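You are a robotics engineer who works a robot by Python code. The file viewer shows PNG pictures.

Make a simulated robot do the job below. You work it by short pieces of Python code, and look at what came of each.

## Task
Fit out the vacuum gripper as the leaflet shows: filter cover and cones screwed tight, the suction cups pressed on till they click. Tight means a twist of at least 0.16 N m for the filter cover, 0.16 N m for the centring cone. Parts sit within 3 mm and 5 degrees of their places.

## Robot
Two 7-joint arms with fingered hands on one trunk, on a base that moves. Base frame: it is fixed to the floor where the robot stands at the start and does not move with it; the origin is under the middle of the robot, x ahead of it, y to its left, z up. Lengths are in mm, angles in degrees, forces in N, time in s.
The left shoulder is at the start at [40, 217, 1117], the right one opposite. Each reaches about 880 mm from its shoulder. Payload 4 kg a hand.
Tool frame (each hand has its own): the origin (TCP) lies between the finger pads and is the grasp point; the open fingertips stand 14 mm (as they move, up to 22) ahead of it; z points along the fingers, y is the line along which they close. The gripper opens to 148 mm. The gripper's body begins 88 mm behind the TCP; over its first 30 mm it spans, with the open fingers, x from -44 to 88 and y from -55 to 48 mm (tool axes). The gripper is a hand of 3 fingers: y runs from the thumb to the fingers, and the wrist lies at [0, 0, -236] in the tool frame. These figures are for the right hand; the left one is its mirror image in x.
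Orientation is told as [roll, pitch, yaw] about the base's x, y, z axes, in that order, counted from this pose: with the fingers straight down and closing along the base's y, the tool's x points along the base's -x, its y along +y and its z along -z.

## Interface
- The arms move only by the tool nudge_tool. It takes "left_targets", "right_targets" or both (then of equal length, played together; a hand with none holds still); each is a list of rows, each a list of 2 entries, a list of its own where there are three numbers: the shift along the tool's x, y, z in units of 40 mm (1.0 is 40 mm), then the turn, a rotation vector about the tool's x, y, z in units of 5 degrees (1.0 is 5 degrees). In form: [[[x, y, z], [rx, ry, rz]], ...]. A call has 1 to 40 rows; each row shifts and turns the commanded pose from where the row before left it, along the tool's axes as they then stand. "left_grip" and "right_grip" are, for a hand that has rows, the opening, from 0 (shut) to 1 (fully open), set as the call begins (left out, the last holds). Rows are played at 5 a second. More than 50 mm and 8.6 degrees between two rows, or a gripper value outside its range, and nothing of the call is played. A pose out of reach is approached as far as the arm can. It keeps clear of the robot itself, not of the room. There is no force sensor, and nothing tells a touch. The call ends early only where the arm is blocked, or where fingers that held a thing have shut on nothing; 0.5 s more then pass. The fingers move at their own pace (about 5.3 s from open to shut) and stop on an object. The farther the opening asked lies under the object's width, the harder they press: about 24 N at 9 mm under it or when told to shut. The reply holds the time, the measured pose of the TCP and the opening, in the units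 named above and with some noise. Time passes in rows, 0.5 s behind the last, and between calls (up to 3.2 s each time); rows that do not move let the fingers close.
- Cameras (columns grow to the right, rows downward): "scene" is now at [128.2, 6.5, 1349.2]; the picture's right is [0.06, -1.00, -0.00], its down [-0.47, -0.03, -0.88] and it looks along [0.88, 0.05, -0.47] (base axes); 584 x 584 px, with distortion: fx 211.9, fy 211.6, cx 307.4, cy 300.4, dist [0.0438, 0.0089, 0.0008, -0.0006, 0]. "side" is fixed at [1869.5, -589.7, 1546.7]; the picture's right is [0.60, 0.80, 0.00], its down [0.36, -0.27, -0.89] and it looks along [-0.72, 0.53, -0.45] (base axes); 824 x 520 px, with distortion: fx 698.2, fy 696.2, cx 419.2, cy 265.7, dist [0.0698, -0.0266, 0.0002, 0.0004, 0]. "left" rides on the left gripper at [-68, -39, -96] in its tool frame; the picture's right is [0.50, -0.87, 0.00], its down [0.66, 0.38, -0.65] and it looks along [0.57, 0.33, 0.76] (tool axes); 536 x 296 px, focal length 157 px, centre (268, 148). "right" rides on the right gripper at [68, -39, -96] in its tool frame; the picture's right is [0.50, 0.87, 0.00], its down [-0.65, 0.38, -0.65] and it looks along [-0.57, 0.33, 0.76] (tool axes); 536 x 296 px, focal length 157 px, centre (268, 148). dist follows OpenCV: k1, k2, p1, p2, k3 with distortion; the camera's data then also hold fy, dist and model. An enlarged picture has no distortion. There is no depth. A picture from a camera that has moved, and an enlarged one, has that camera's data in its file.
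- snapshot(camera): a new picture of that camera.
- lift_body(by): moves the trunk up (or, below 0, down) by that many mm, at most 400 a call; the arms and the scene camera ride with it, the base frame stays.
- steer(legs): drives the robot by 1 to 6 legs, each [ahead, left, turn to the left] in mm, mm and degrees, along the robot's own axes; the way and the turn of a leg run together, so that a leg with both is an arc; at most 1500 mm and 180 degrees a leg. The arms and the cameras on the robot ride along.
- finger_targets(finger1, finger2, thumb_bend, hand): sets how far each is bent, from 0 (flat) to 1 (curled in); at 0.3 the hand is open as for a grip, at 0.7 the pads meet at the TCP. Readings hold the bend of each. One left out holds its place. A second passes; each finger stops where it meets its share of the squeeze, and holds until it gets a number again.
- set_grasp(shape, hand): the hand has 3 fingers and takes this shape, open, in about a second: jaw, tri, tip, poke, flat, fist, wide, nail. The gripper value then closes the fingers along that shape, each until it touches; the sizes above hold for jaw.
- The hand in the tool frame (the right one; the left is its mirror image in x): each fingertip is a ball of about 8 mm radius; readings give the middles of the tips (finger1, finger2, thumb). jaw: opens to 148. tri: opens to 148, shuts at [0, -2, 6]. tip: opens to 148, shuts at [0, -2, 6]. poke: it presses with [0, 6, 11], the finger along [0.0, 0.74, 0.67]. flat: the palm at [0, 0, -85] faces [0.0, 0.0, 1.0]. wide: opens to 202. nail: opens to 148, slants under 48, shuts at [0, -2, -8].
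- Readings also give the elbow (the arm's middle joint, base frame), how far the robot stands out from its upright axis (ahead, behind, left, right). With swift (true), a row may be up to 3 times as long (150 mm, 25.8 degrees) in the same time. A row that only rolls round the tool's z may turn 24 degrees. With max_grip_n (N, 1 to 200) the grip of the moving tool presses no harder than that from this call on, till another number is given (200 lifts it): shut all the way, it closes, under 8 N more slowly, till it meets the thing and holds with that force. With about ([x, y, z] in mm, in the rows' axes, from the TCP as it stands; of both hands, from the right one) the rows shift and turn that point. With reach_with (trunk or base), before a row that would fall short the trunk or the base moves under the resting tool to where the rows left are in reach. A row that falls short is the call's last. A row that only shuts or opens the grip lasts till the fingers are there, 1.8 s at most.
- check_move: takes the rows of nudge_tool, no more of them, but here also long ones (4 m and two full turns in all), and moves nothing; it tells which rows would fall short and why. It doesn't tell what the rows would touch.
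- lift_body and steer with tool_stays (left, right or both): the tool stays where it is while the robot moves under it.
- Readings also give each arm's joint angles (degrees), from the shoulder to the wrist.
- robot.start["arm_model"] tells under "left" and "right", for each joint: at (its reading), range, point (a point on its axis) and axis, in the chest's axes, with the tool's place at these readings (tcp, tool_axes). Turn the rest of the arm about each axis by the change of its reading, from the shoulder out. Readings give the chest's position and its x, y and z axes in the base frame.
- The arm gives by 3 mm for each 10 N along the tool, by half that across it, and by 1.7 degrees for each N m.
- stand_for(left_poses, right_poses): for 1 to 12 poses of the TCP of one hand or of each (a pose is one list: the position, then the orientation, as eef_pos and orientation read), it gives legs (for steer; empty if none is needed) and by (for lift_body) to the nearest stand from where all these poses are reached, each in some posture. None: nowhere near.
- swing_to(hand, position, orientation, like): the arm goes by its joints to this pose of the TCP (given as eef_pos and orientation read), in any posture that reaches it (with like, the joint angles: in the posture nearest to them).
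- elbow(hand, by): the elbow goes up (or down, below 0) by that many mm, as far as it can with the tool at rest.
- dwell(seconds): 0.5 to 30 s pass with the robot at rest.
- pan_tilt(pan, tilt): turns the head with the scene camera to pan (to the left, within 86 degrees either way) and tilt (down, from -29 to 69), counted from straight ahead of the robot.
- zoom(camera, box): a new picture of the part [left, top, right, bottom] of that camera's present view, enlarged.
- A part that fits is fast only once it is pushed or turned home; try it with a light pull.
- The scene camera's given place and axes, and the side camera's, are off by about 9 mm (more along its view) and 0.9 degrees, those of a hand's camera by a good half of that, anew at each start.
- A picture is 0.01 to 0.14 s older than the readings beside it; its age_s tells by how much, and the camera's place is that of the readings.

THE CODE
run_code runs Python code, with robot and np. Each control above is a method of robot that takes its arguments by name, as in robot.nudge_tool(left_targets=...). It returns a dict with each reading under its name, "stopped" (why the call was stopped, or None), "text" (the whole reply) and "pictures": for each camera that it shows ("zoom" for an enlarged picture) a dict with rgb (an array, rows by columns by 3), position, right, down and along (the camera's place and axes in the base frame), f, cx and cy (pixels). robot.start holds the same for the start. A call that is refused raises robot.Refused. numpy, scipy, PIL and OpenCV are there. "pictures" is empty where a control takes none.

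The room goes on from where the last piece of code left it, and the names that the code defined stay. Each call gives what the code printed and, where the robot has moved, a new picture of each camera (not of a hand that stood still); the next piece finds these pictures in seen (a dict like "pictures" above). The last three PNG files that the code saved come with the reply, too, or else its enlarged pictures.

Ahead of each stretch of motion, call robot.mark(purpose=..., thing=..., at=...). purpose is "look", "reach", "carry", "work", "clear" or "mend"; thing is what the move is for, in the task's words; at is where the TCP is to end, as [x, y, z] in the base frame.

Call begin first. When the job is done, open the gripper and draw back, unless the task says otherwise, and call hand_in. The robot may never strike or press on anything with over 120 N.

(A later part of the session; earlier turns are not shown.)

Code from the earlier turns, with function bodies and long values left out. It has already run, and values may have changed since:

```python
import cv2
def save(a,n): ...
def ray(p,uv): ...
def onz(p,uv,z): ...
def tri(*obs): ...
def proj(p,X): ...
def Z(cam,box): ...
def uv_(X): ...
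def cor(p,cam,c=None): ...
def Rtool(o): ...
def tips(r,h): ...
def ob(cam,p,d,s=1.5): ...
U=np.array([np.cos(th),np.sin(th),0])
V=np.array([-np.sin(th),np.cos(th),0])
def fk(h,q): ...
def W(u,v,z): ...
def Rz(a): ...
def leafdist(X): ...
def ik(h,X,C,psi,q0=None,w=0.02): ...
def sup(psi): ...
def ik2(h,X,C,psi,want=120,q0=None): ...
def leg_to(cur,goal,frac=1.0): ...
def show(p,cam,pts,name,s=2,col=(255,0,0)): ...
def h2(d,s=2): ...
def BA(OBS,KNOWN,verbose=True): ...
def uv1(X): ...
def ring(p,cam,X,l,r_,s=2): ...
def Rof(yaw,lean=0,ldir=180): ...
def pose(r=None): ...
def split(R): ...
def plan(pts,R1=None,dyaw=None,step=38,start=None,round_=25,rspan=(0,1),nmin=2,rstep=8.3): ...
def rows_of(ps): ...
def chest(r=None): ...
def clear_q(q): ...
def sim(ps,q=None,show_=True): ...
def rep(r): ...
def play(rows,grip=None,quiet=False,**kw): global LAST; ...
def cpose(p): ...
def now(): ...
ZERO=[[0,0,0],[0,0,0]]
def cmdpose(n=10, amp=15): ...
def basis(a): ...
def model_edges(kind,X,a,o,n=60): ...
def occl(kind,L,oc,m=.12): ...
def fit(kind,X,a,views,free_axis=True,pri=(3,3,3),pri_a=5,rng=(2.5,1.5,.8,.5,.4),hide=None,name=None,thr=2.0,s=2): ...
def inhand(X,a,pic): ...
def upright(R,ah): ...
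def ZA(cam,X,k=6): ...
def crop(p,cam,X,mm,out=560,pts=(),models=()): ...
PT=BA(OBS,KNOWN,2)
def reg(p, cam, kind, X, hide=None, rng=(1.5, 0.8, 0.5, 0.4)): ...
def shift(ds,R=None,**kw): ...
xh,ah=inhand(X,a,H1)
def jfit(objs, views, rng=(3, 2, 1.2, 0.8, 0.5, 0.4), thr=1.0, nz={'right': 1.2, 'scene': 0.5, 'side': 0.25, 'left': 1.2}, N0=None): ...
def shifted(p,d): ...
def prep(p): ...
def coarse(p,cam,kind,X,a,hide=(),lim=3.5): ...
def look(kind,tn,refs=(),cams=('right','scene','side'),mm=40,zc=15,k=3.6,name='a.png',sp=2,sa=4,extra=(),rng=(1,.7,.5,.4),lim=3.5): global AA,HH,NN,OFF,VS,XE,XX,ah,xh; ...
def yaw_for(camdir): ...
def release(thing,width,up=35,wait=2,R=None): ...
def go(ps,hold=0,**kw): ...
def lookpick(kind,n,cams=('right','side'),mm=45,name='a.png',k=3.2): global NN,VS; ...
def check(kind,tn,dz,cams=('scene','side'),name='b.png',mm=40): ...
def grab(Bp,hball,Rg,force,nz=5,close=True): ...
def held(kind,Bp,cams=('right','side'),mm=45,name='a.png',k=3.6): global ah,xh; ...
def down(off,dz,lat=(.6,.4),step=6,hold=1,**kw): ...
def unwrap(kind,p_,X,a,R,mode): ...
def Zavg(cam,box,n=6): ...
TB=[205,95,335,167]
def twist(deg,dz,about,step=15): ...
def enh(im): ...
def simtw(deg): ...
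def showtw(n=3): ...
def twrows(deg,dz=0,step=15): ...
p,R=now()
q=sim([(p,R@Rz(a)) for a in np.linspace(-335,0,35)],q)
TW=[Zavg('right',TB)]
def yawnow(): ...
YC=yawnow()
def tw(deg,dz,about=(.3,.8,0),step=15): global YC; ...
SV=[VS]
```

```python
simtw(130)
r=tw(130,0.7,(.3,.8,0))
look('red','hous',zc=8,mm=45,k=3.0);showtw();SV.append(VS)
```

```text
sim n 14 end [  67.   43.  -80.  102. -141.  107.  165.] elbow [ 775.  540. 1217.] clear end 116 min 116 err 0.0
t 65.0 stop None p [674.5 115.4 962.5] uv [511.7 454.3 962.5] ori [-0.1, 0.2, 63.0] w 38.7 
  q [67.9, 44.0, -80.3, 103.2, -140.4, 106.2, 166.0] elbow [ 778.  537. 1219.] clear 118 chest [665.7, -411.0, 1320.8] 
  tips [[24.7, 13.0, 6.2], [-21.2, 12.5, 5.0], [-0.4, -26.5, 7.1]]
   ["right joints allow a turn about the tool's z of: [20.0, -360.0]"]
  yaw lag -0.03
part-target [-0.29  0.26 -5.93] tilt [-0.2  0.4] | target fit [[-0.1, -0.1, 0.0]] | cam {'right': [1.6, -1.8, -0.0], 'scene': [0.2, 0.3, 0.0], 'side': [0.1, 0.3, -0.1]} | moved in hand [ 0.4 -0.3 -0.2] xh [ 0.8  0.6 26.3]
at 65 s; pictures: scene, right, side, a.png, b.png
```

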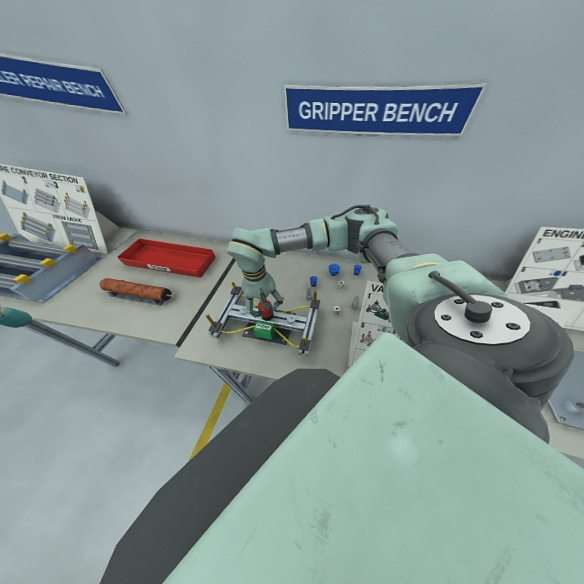

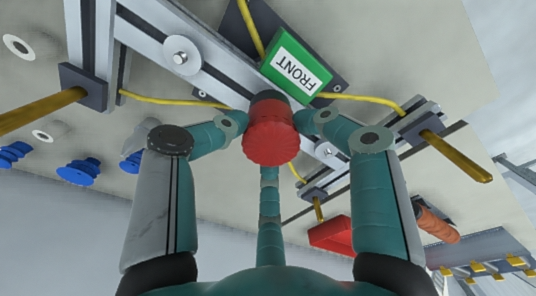

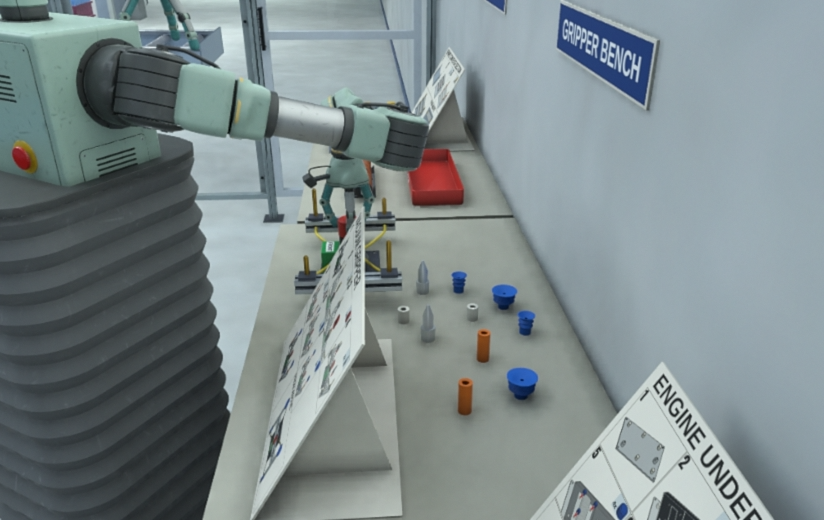

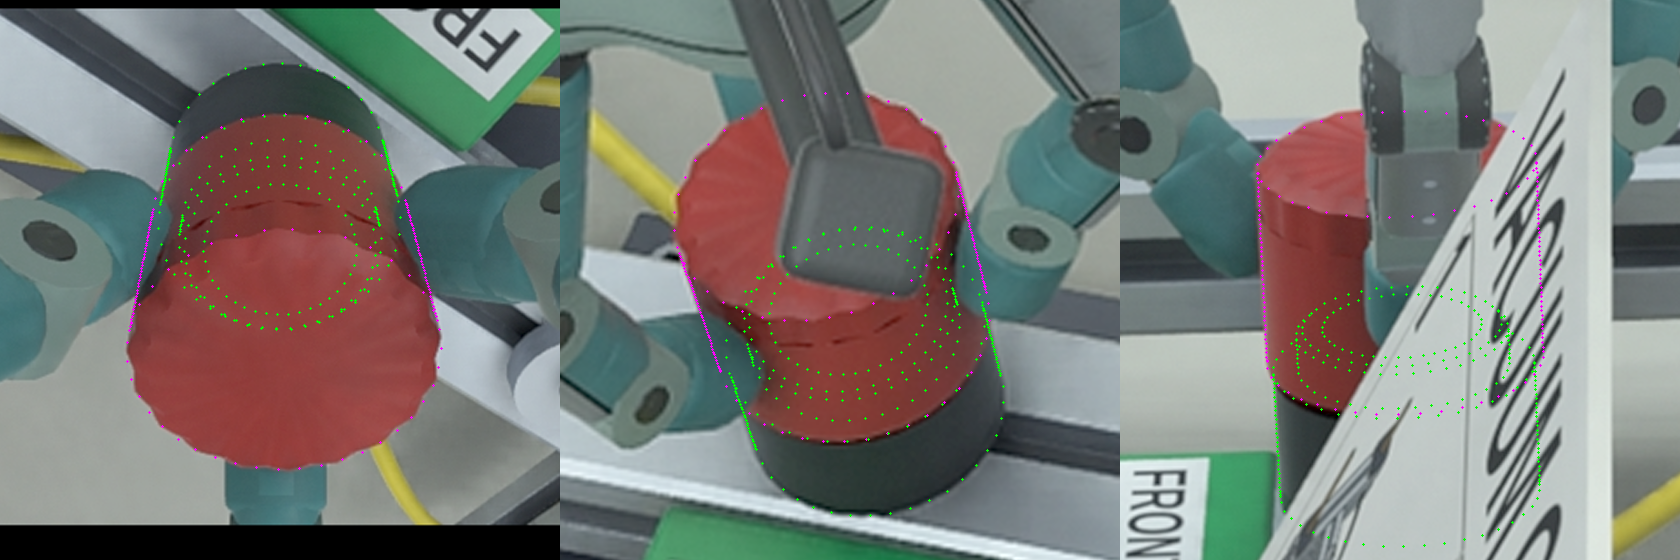

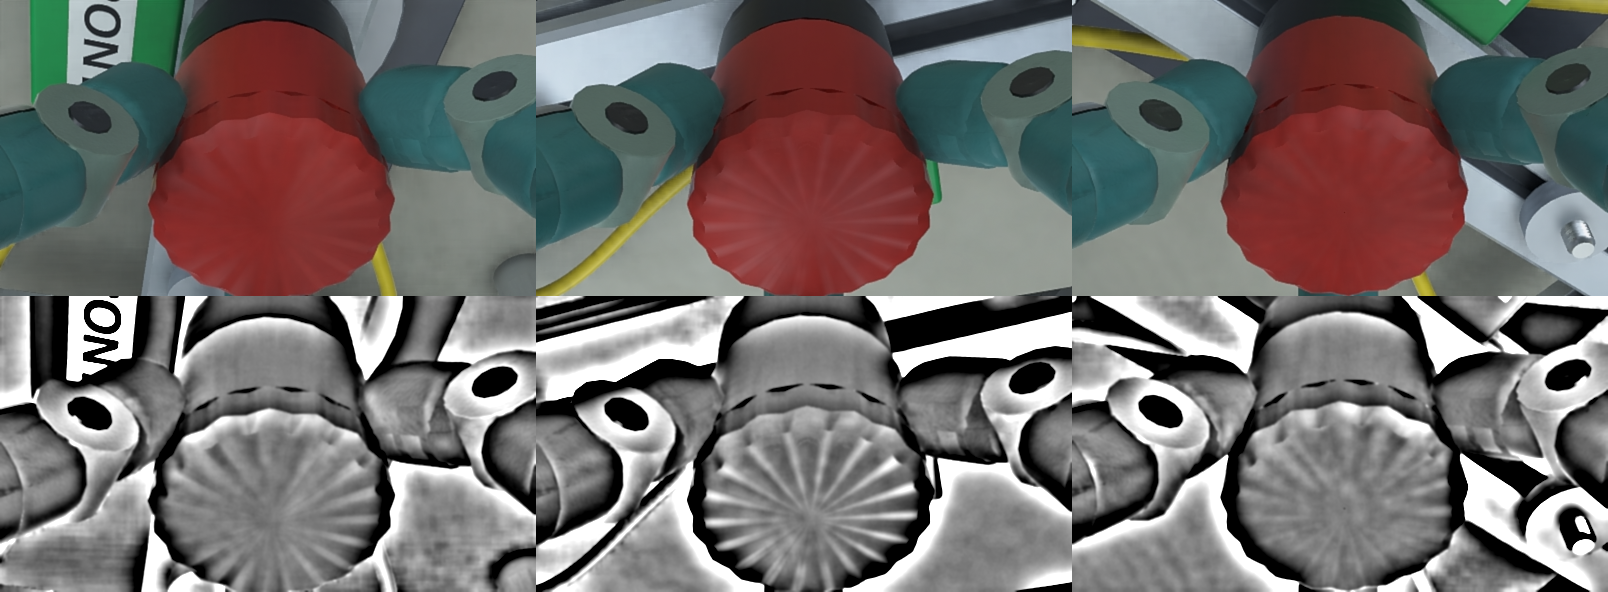

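```python
r=play([ZERO,ZERO]+twrows(-90,0,23.5),grip=54/148,quiet=True)
look('red','hous',zc=8,mm=45,k=3.0)
r=play([[[(xh[0]-.4)/40,(xh[1]-.8)/40,0],[0,0,0]]]+[ZERO]*3,grip=0,max_grip_n=200)
TW=[Zavg('right',TB)];YC=yawnow()
c=proj(cor(robot.snapshot(camera='scene')['pictures']['scene'],'scene'),PT['hous']+[0,0,15]);SB=[c[0]-48,c[1]-48,c[0]+48,c[1]+48]
S1=Zavg('scene',SB)
r=tw(45,0.5,(.4,.8,0),7.5);S2=Zavg('scene',SB)
showtw();save(np.hstack([crop(s,'scene',PT['hous']+[0,0,18],35)[0] for s in (S1,S2)]),'a.png')
```

```text
part-target [-0.16 -0.1  -5.37] tilt [0.1 0.1] | target fit [[-0.1, -0.1, 0.0]] | cam {'right': [2.0, -0.7, -0.4], 'scene': [0.2, 0.3, -0.0], 'side': [0.0, 0.1, -0.1]} | moved in hand [-1.4 -1.3 -0.3] xh [-0.7  1.8 26.6]
t 69.6 stop None p [673.1 115.3 961.5] uv [510.6 453.5 961.5] ori [0.1, 0.1, 152.9] w 37.7 
  q [78.2, 44.0, -95.5, 103.2, -130.0, 94.1, 84.3] elbow [ 770.  549. 1262.] clear 158 chest [666.2, -410.3, 1321.2] 
  tips [[24.4, 13.7, 5.8], [-21.8, 12.6, 4.8], [0.1, -25.2, 6.1]]
   ["right joints allow a turn about the tool's z of: [110.0, -270.0]"]
t 71.6 stop None p [674.2 115.5 961.3] uv [511.4 454.2 961.3] ori [0.1, 0.1, 108.3] w 37.8 
  q [73.9, 44.3, -89.2, 103.4, -134.2, 99.1, 126.0] elbow [ 775.  547. 1244.] clear 140 chest [665.9, -409.6, 1320.1] 
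  tips [[24.4, 13.7, 5.8], [-21.8, 12.6, 4.8], [0.1, -25.2, 6.1]]
   ["right joints allow a turn about the tool's z of: [70.0, -310.0]"]
  yaw lag 0.3
at 72 s; pictures: scene, right, side, b.png, a.png
```

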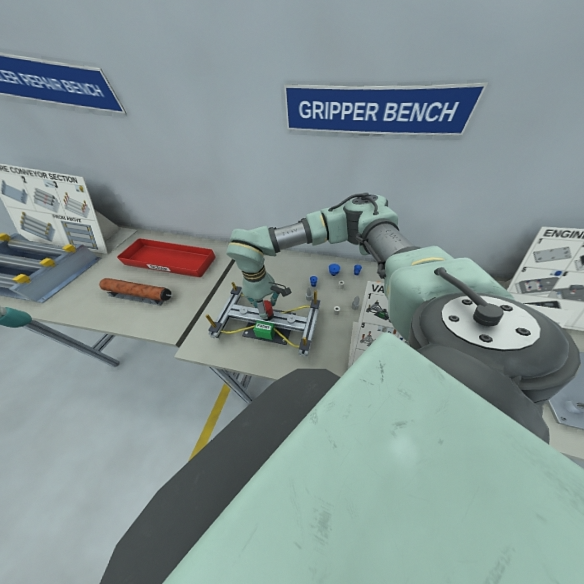

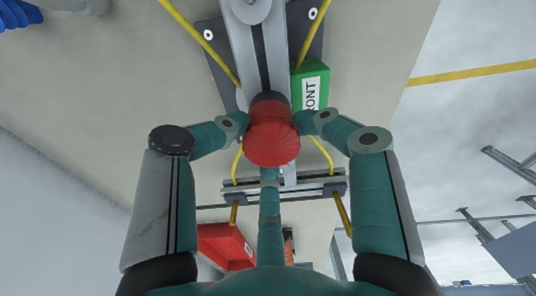

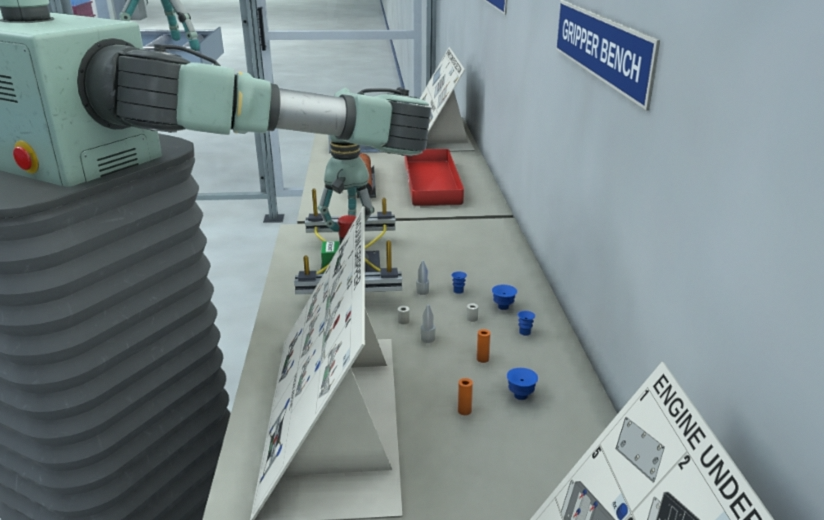

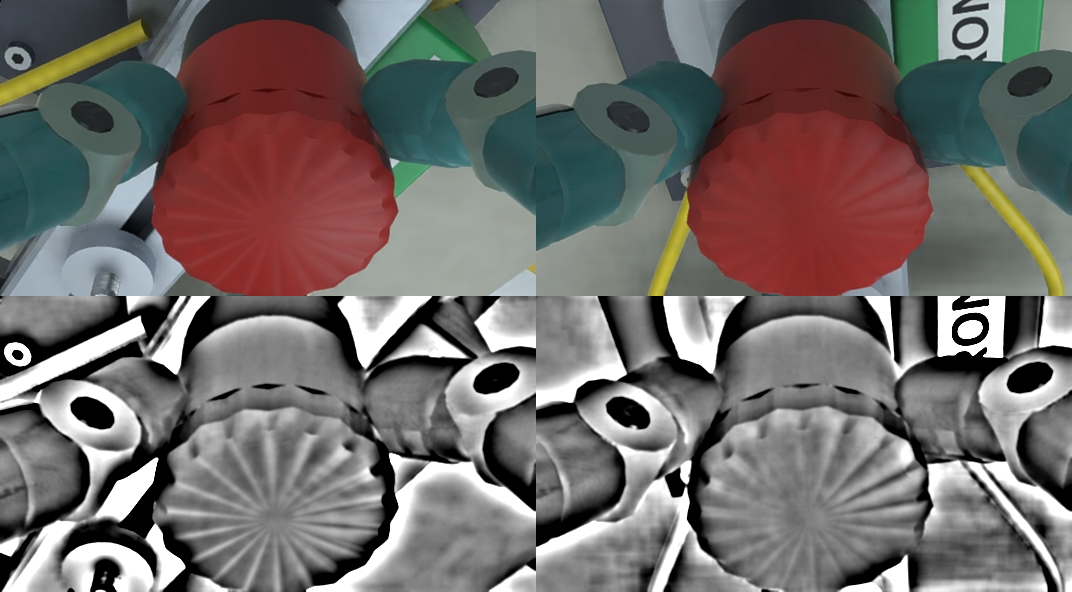

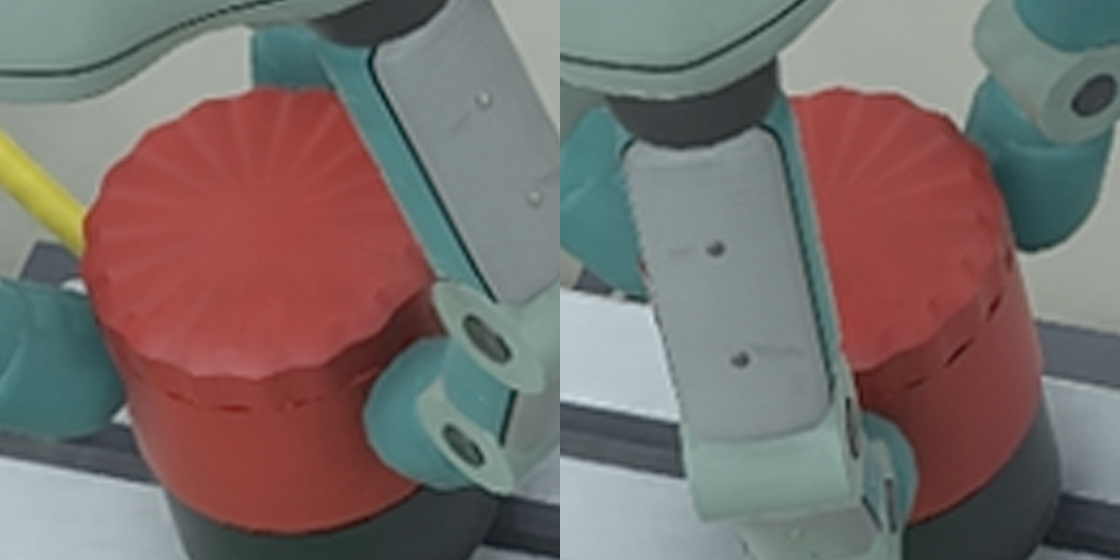

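```python
p,R=now();K=ZA('side',p+[0,0,25],4);im,_=crop(K,'side',p+[0,0,25],90,900);q=cor(K,'side');c=proj(q,p+[0,0,25]);sc=q['f']/((p+[0,0,25]-q['position'])@q['along']);s=900/(180*sc)
d=np.cos(np.radians(290))*U+np.sin(np.radians(290))*V;pc=np.r_[PT['hous'][:2],p[2]]
for rr in range(0,90,10):
    for zz in range(-20,100,10):
        x=((proj(q,pc+d*rr+[0,0,zz])-c)*s+450).round().astype(int).tolist();cv2.circle(im,tuple(x),2,(255,255,0) if rr==50 or zz==0 else (0,0,255),-1)
save(im,'a.png')
```

```text
at 72 s; pictures: a.png
```

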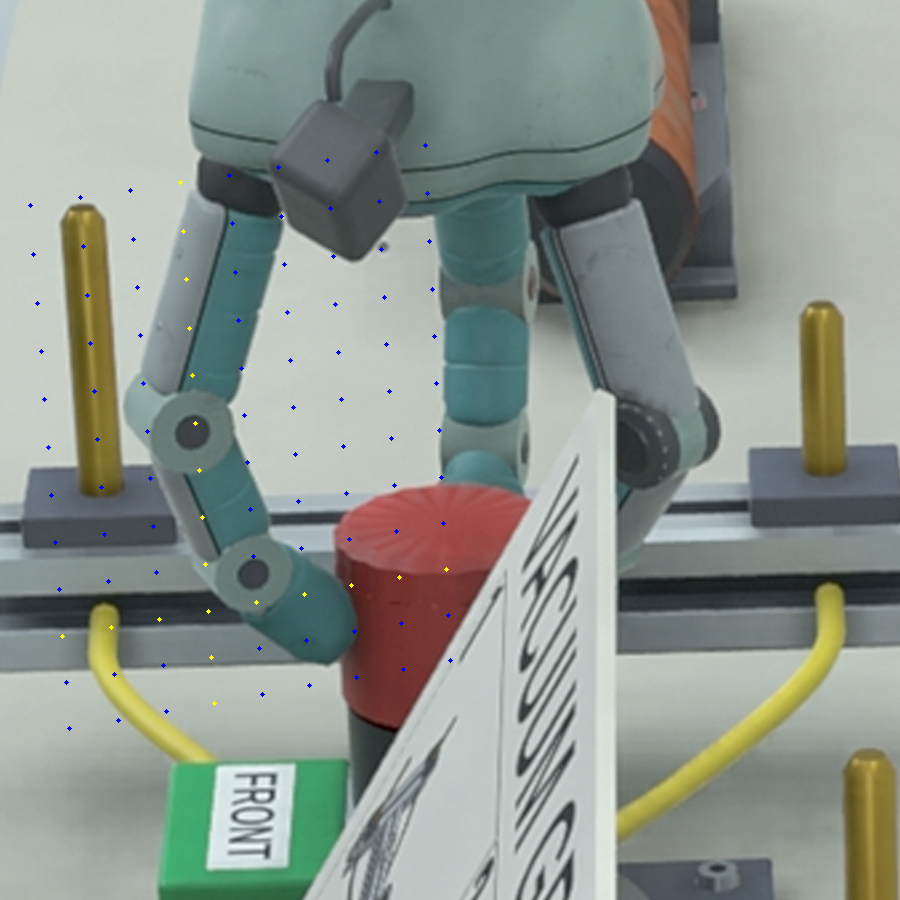

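```python
Rg=Rof(yaw_for(185));B=PT['cone1']-[0,0,72];G=B+[0,0,25]
r=release('filter cover',54,30)
p,R=now();ps=plan([W(540,500,1025),G+W(-15,0,135),G+[0,0,68]],Rg,start=(p,R),dyaw=195,rspan=(0,.9),round_=18,rstep=16);q=sim(ps)
q=sim(plan([G],Rg,start=ps[-1]),q);g2=PT['studL']+[0,0,30]
q=sim(plan([G+[0,0,80],W(480,530,1000),g2+[0,0,40],g2],Rof(405),start=(G,Rg),dyaw=100),q)
q=sim([(g2-[0,0,14],Rof(405-a)) for a in np.linspace(0,345,36)],q)
robot.mark(purpose='reach',thing='centring cone',at=G.round().tolist())
def go(ps,hold=0,**kw):
    rows=rows_of(ps)+[ZERO]*hold;c=robot.check_move(right_targets=rows)
    if 'every row' not in c['text']: print(c['text']);raise RuntimeError('reach')
    if max(np.linalg.norm(x[1]) for x in rows)>8.55/5: kw['swift']=True
    r=play(rows,**kw);print('  off goal',uv1(now()[0]-ps[-1][0]),uv1(pose()[0]-ps[-1][0]));return r
r=go(ps,1,grip=46/148)
Bp=lookpick('cone','cone1',('right','side','scene'))
Xr=check('red','hous',-6)
```

```text
sim n 15 end [  89.   61. -116.   93. -113.   74.  -86.] elbow [ 872.  569. 1306.] clear end 172 min 161 err 0.0
sim n 4 end [  80.   57. -116.   86. -112.   65.  -84.] elbow [ 852.  565. 1270.] clear end 139 min 139 err 0.0
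sim n 15 end [  92.   28. -119.   83. -105.   74. -168.] elbow [ 671.  510. 1319.] clear end 229 min 145 err 0.0
sim n 35 end [  65.   30.  -74.   82. -147.  109.  158.] elbow [ 702.  501. 1191.] clear end 127 min 127 err 0.0
t 77.8 stop None p [851.4 180.3 942. ] uv [627.7 602.9 942. ] ori [-0.1, 0.1, -57.2] w 46.4 
  q [88.8, 61.8, -115.3, 94.2, -113.8, 74.8, -85.8] elbow [ 878.  567. 1304.] clear 172 chest [665.5, -408.8, 1321.6] 
  tips [[26.9, 15.5, 5.9], [-27.4, 14.6, 5.8], [-0.9, -31.0, 6.1]]
   ["right joints allow a turn about the tool's z of: [270.0, -90.0]"]
  off goal [ 0.2  1.3 -3. ] [ 2.1  1.7 -0.7]
part at [625.  601.2 849.6] vs map [-0.5  0.  -0.1] cam {'right': [-0.6, -1.5, 1.8], 'scene': [0.2, -0.1, -0.1], 'side': [0.0, 0.1, 0.0]}
seat red hous [-0.6 -0.1 -5.7] z 936.3 tilt [0.4 0.1] [0.0, 0.0]
at 78 s; pictures: scene, right, side, a.png, b.png
```

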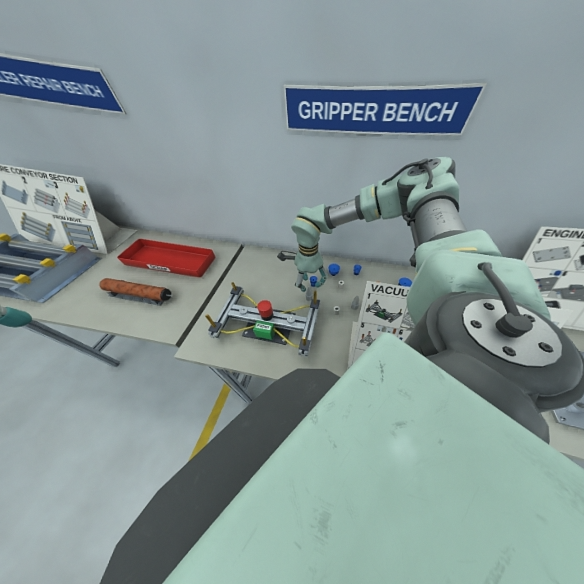

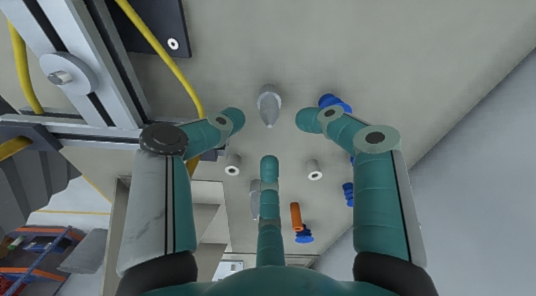

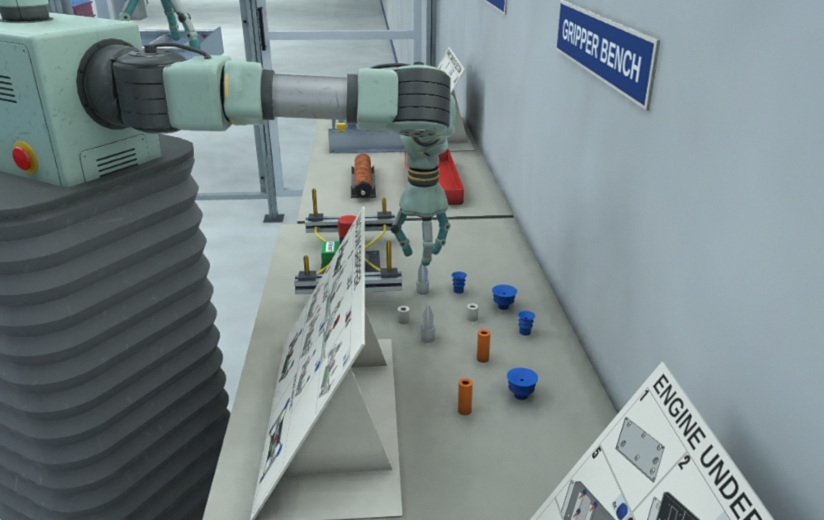

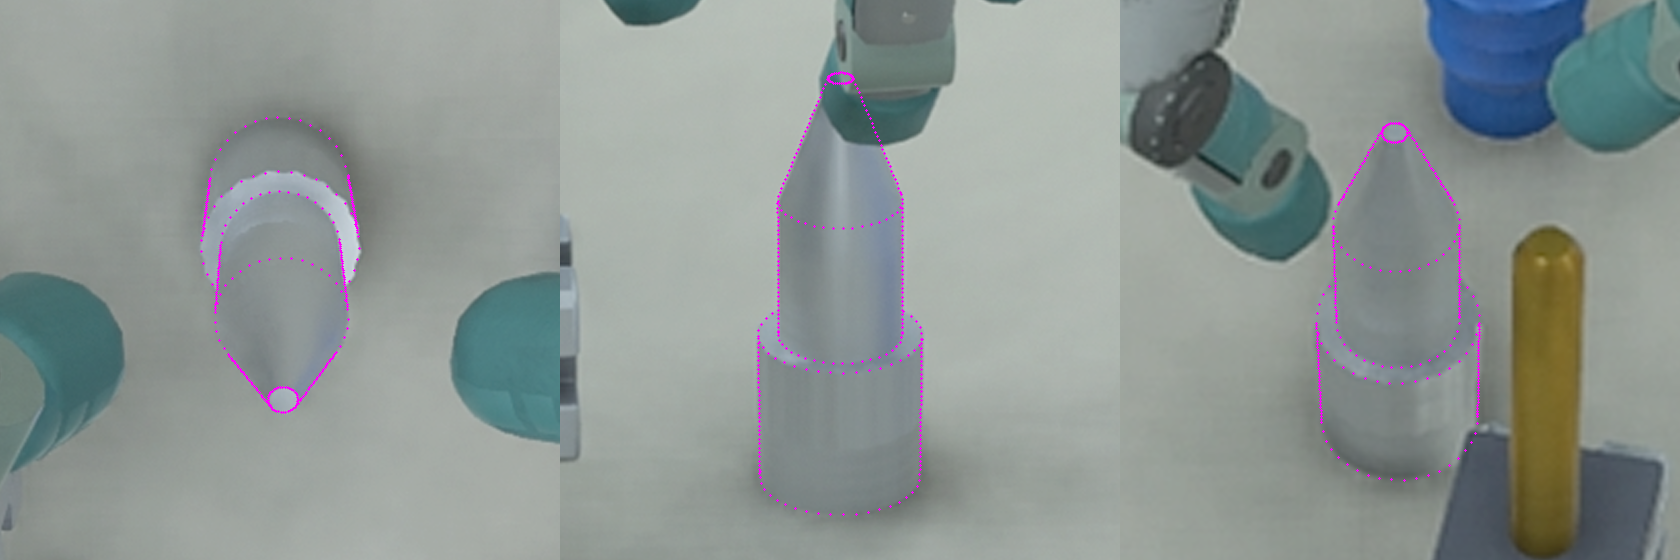

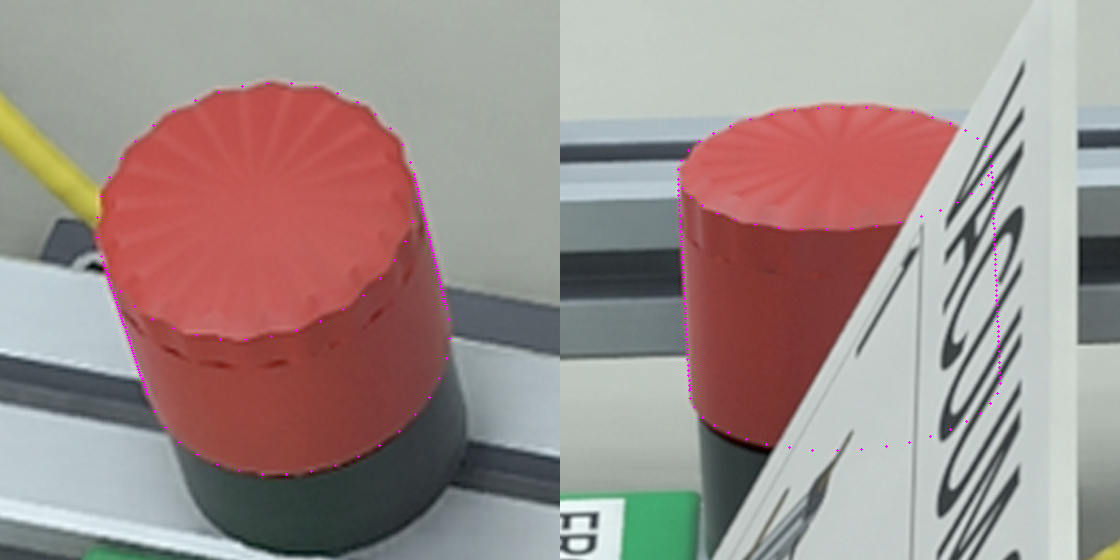

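```python
GC=np.array([.4,.8,0])
r=grab(Bp-Rg@GC,18,Rg,200,5)
held('cone',Bp,('right','side','scene'),k=2.4)
```

```text
t 79.4 stop None p [848.9 181.4 874.6] uv [624.9 602.5 874.6] ori [0.1, 0.0, -56.7] w 46.4 
  q [79.4, 57.9, -114.3, 87.6, -113.6, 66.1, -84.0] elbow [ 858.  566. 1269.] clear 140 chest [665.4, -408.7, 1321.6] 
  tips [[26.9, 15.5, 5.9], [-27.4, 14.6, 5.8], [-0.9, -31.0, 6.1]]
   ["right joints allow a turn about the tool's z of: [270.0, -90.0]"]
  off goal [-1.2  0.4  3.9] [-0.7  0.7  3.3]
t 81.7 stop None p [849.1 181.4 874.3] uv [625.1 602.6 874.3] ori [0.1, 0.0, -56.7] w 22.6 
  q [79.3, 57.9, -114.3, 87.6, -113.5, 66.1, -84.0] elbow [ 859.  565. 1271.] clear 139 chest [665.5, -408.6, 1321.6] 
  tips [[17.0, 10.7, 4.7], [-15.8, 9.2, 5.9], [-0.1, -16.2, 4.8]]
   ["right joints allow a turn about the tool's z of: [270.0, -90.0]"]
held at [625.8 603.1 850.3] xh [-0.3  2.9 24.5] axis in hand [-0.1  1.4] cam {'right': [-0.3, -1.7, -0.2], 'scene': [0.0, -0.1, -0.0], 'side': [0.0, 0.1, 0.0]}
at 82 s; pictures: scene, right, side, a.png
```

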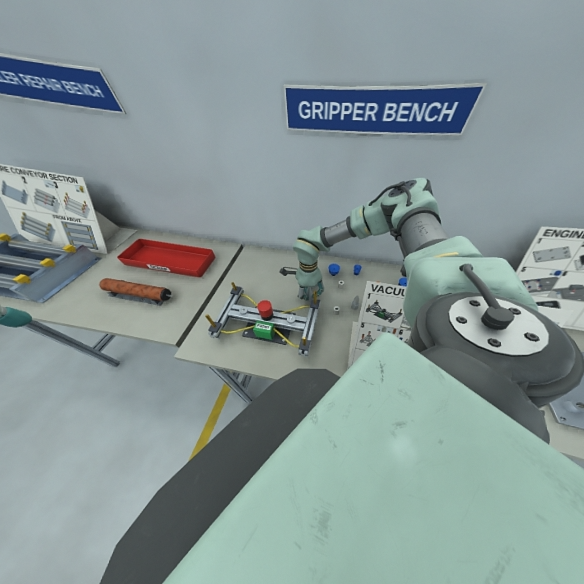

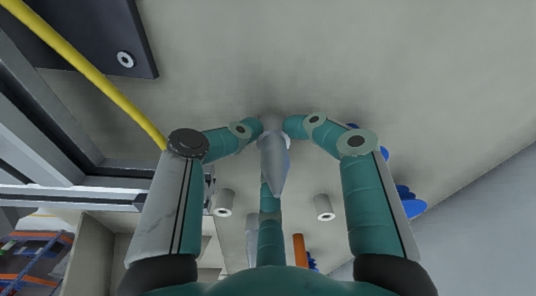

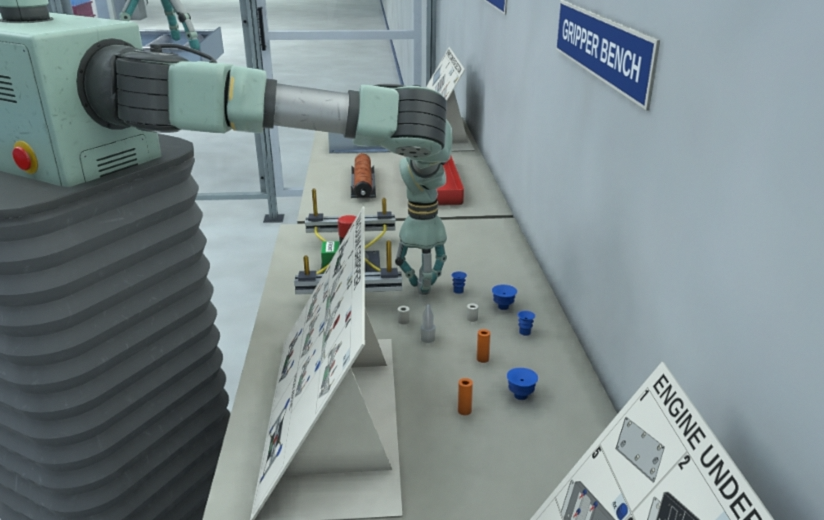

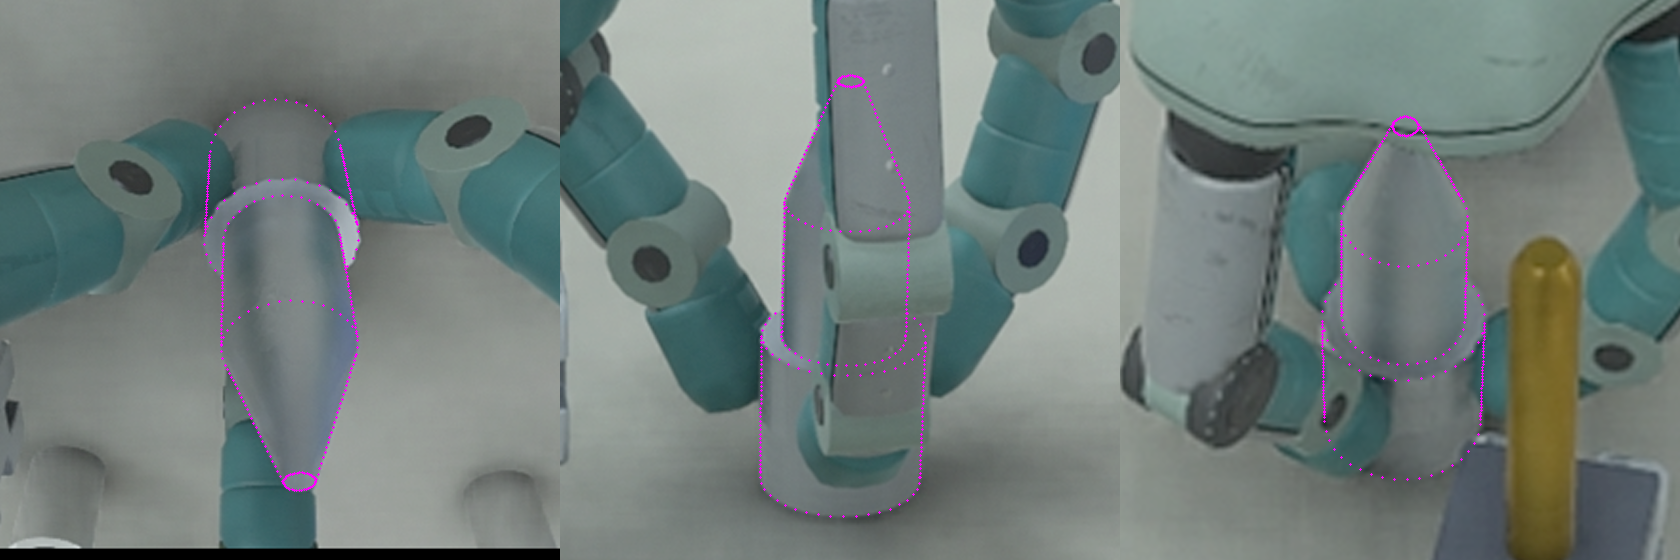

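```python
BIAS=W(1.2,-2.0,0.5)
p,R=now();Rp=upright(Rof(403),ah);goal=PT['studL']+[0,0,9]-Rp@xh-BIAS
ps=plan([p+[0,0,85],W(490,540,1005),goal+[0,0,38],goal],Rp,start=(p,R),dyaw=100,rspan=(.28,.92),round_=16);sim(ps)
robot.mark(purpose='carry',thing='centring cone',at=(goal-[0,0,14]).round().tolist())
r=go(ps,2)
look('cone','studL',zc=22,mm=55,k=2.2)
```

```text
sim n 18 end [  92.   29. -117.   85. -108.   74. -163.] elbow [ 678.  517. 1318.] clear end 225 min 145 err 0.0
t 85.8 stop None p [604.6 160.  960.8] uv [428.8 455.2 960.8] ori [1.3, -0.3, 42.9] w 22.6 
  q [92.9, 29.4, -118.1, 86.8, -107.7, 73.6, -162.3] elbow [ 682.  516. 1321.] clear 227 chest [664.7, -409.8, 1319.0] 
  tips [[17.0, 10.7, 4.7], [-15.8, 9.2, 5.9], [-0.1, -16.2, 4.8]]
   ["right joints allow a turn about the tool's z of: [360.0, -10.0]"]
  off goal [ 0.1  1.1 -1.6] [-0.5  1.  -0.6]
part-target [-0.28  0.33  8.5 ] tilt [ 0.2 -0.4] | target fit [[0.0, 0.0, -0.1]] | cam {'right': [0.7, -2.6, 1.2], 'scene': [0.3, -0.0, -0.2], 'side': [-0.1, -0.0, 0.3]} | moved in hand [ 0.1 -0.3  0.2] xh [-0.1  2.8 24.2]
at 86 s; pictures: scene, right, side, a.png
```

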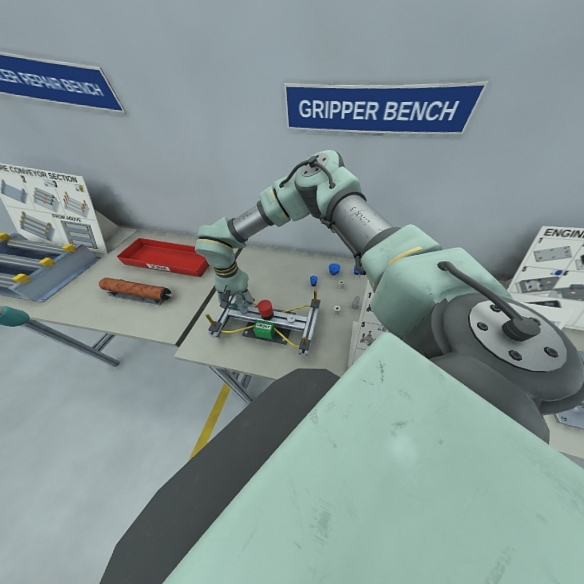

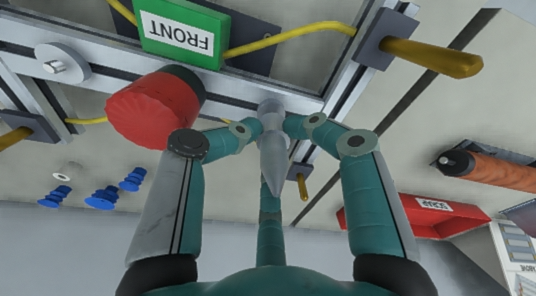

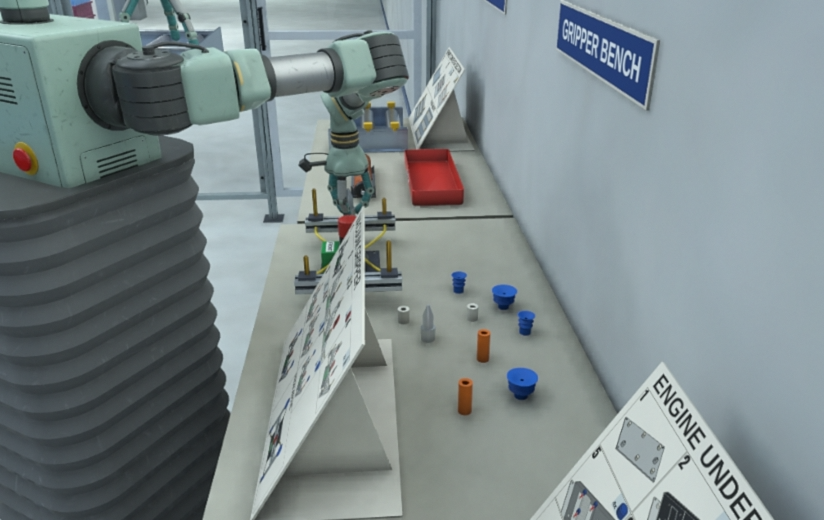

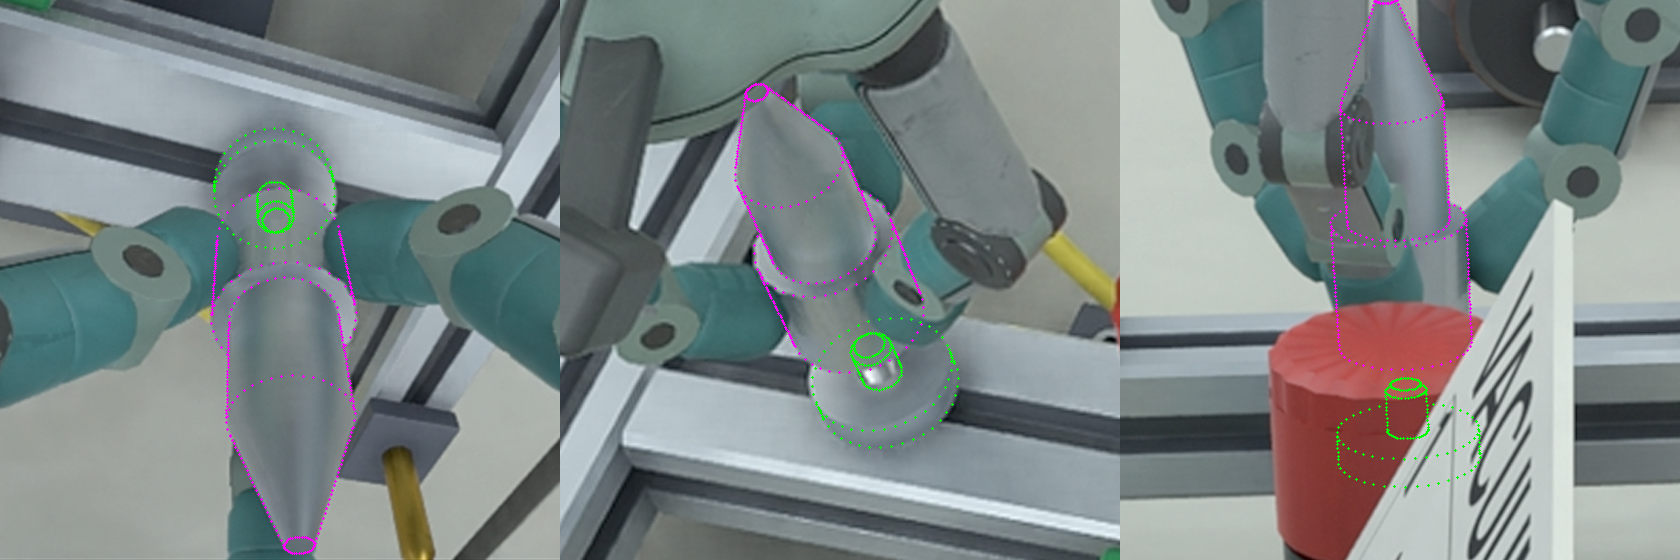

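```python
r=down(OFF,7,step=4,hold=0)
look('cone','studL',zc=22,mm=55,k=2.2)
```

```text
t 87.5 stop None p [605.2 158.3 953.8] uv [430.2 454.1 953.8] ori [1.5, -0.3, 42.8] w 23.0 
  q [92.0, 29.3, -118.2, 86.6, -108.1, 72.9, -161.7] elbow [ 681.  514. 1318.] clear 223 chest [664.6, -409.9, 1319.0] 
  tips [[17.0, 10.7, 4.7], [-15.8, 9.2, 5.9], [-0.1, -16.2, 4.8]]
   ["right joints allow a turn about the tool's z of: [360.0, -10.0]"]
part-target [ 0.26 -1.74  1.07] tilt [ 0.7 -0.2] | target fit [[0.0, 0.2, 0.0]] | cam {'right': [-0.2, 1.4, -0.8], 'scene': [0.0, -0.6, -0.4], 'side': [-0.0, -0.4, 0.1]} | moved in hand [ 0.9 -4.2  2.5] xh [ 3.7  0.8 21.7]
at 87 s; pictures: scene, right, side, a.png
```

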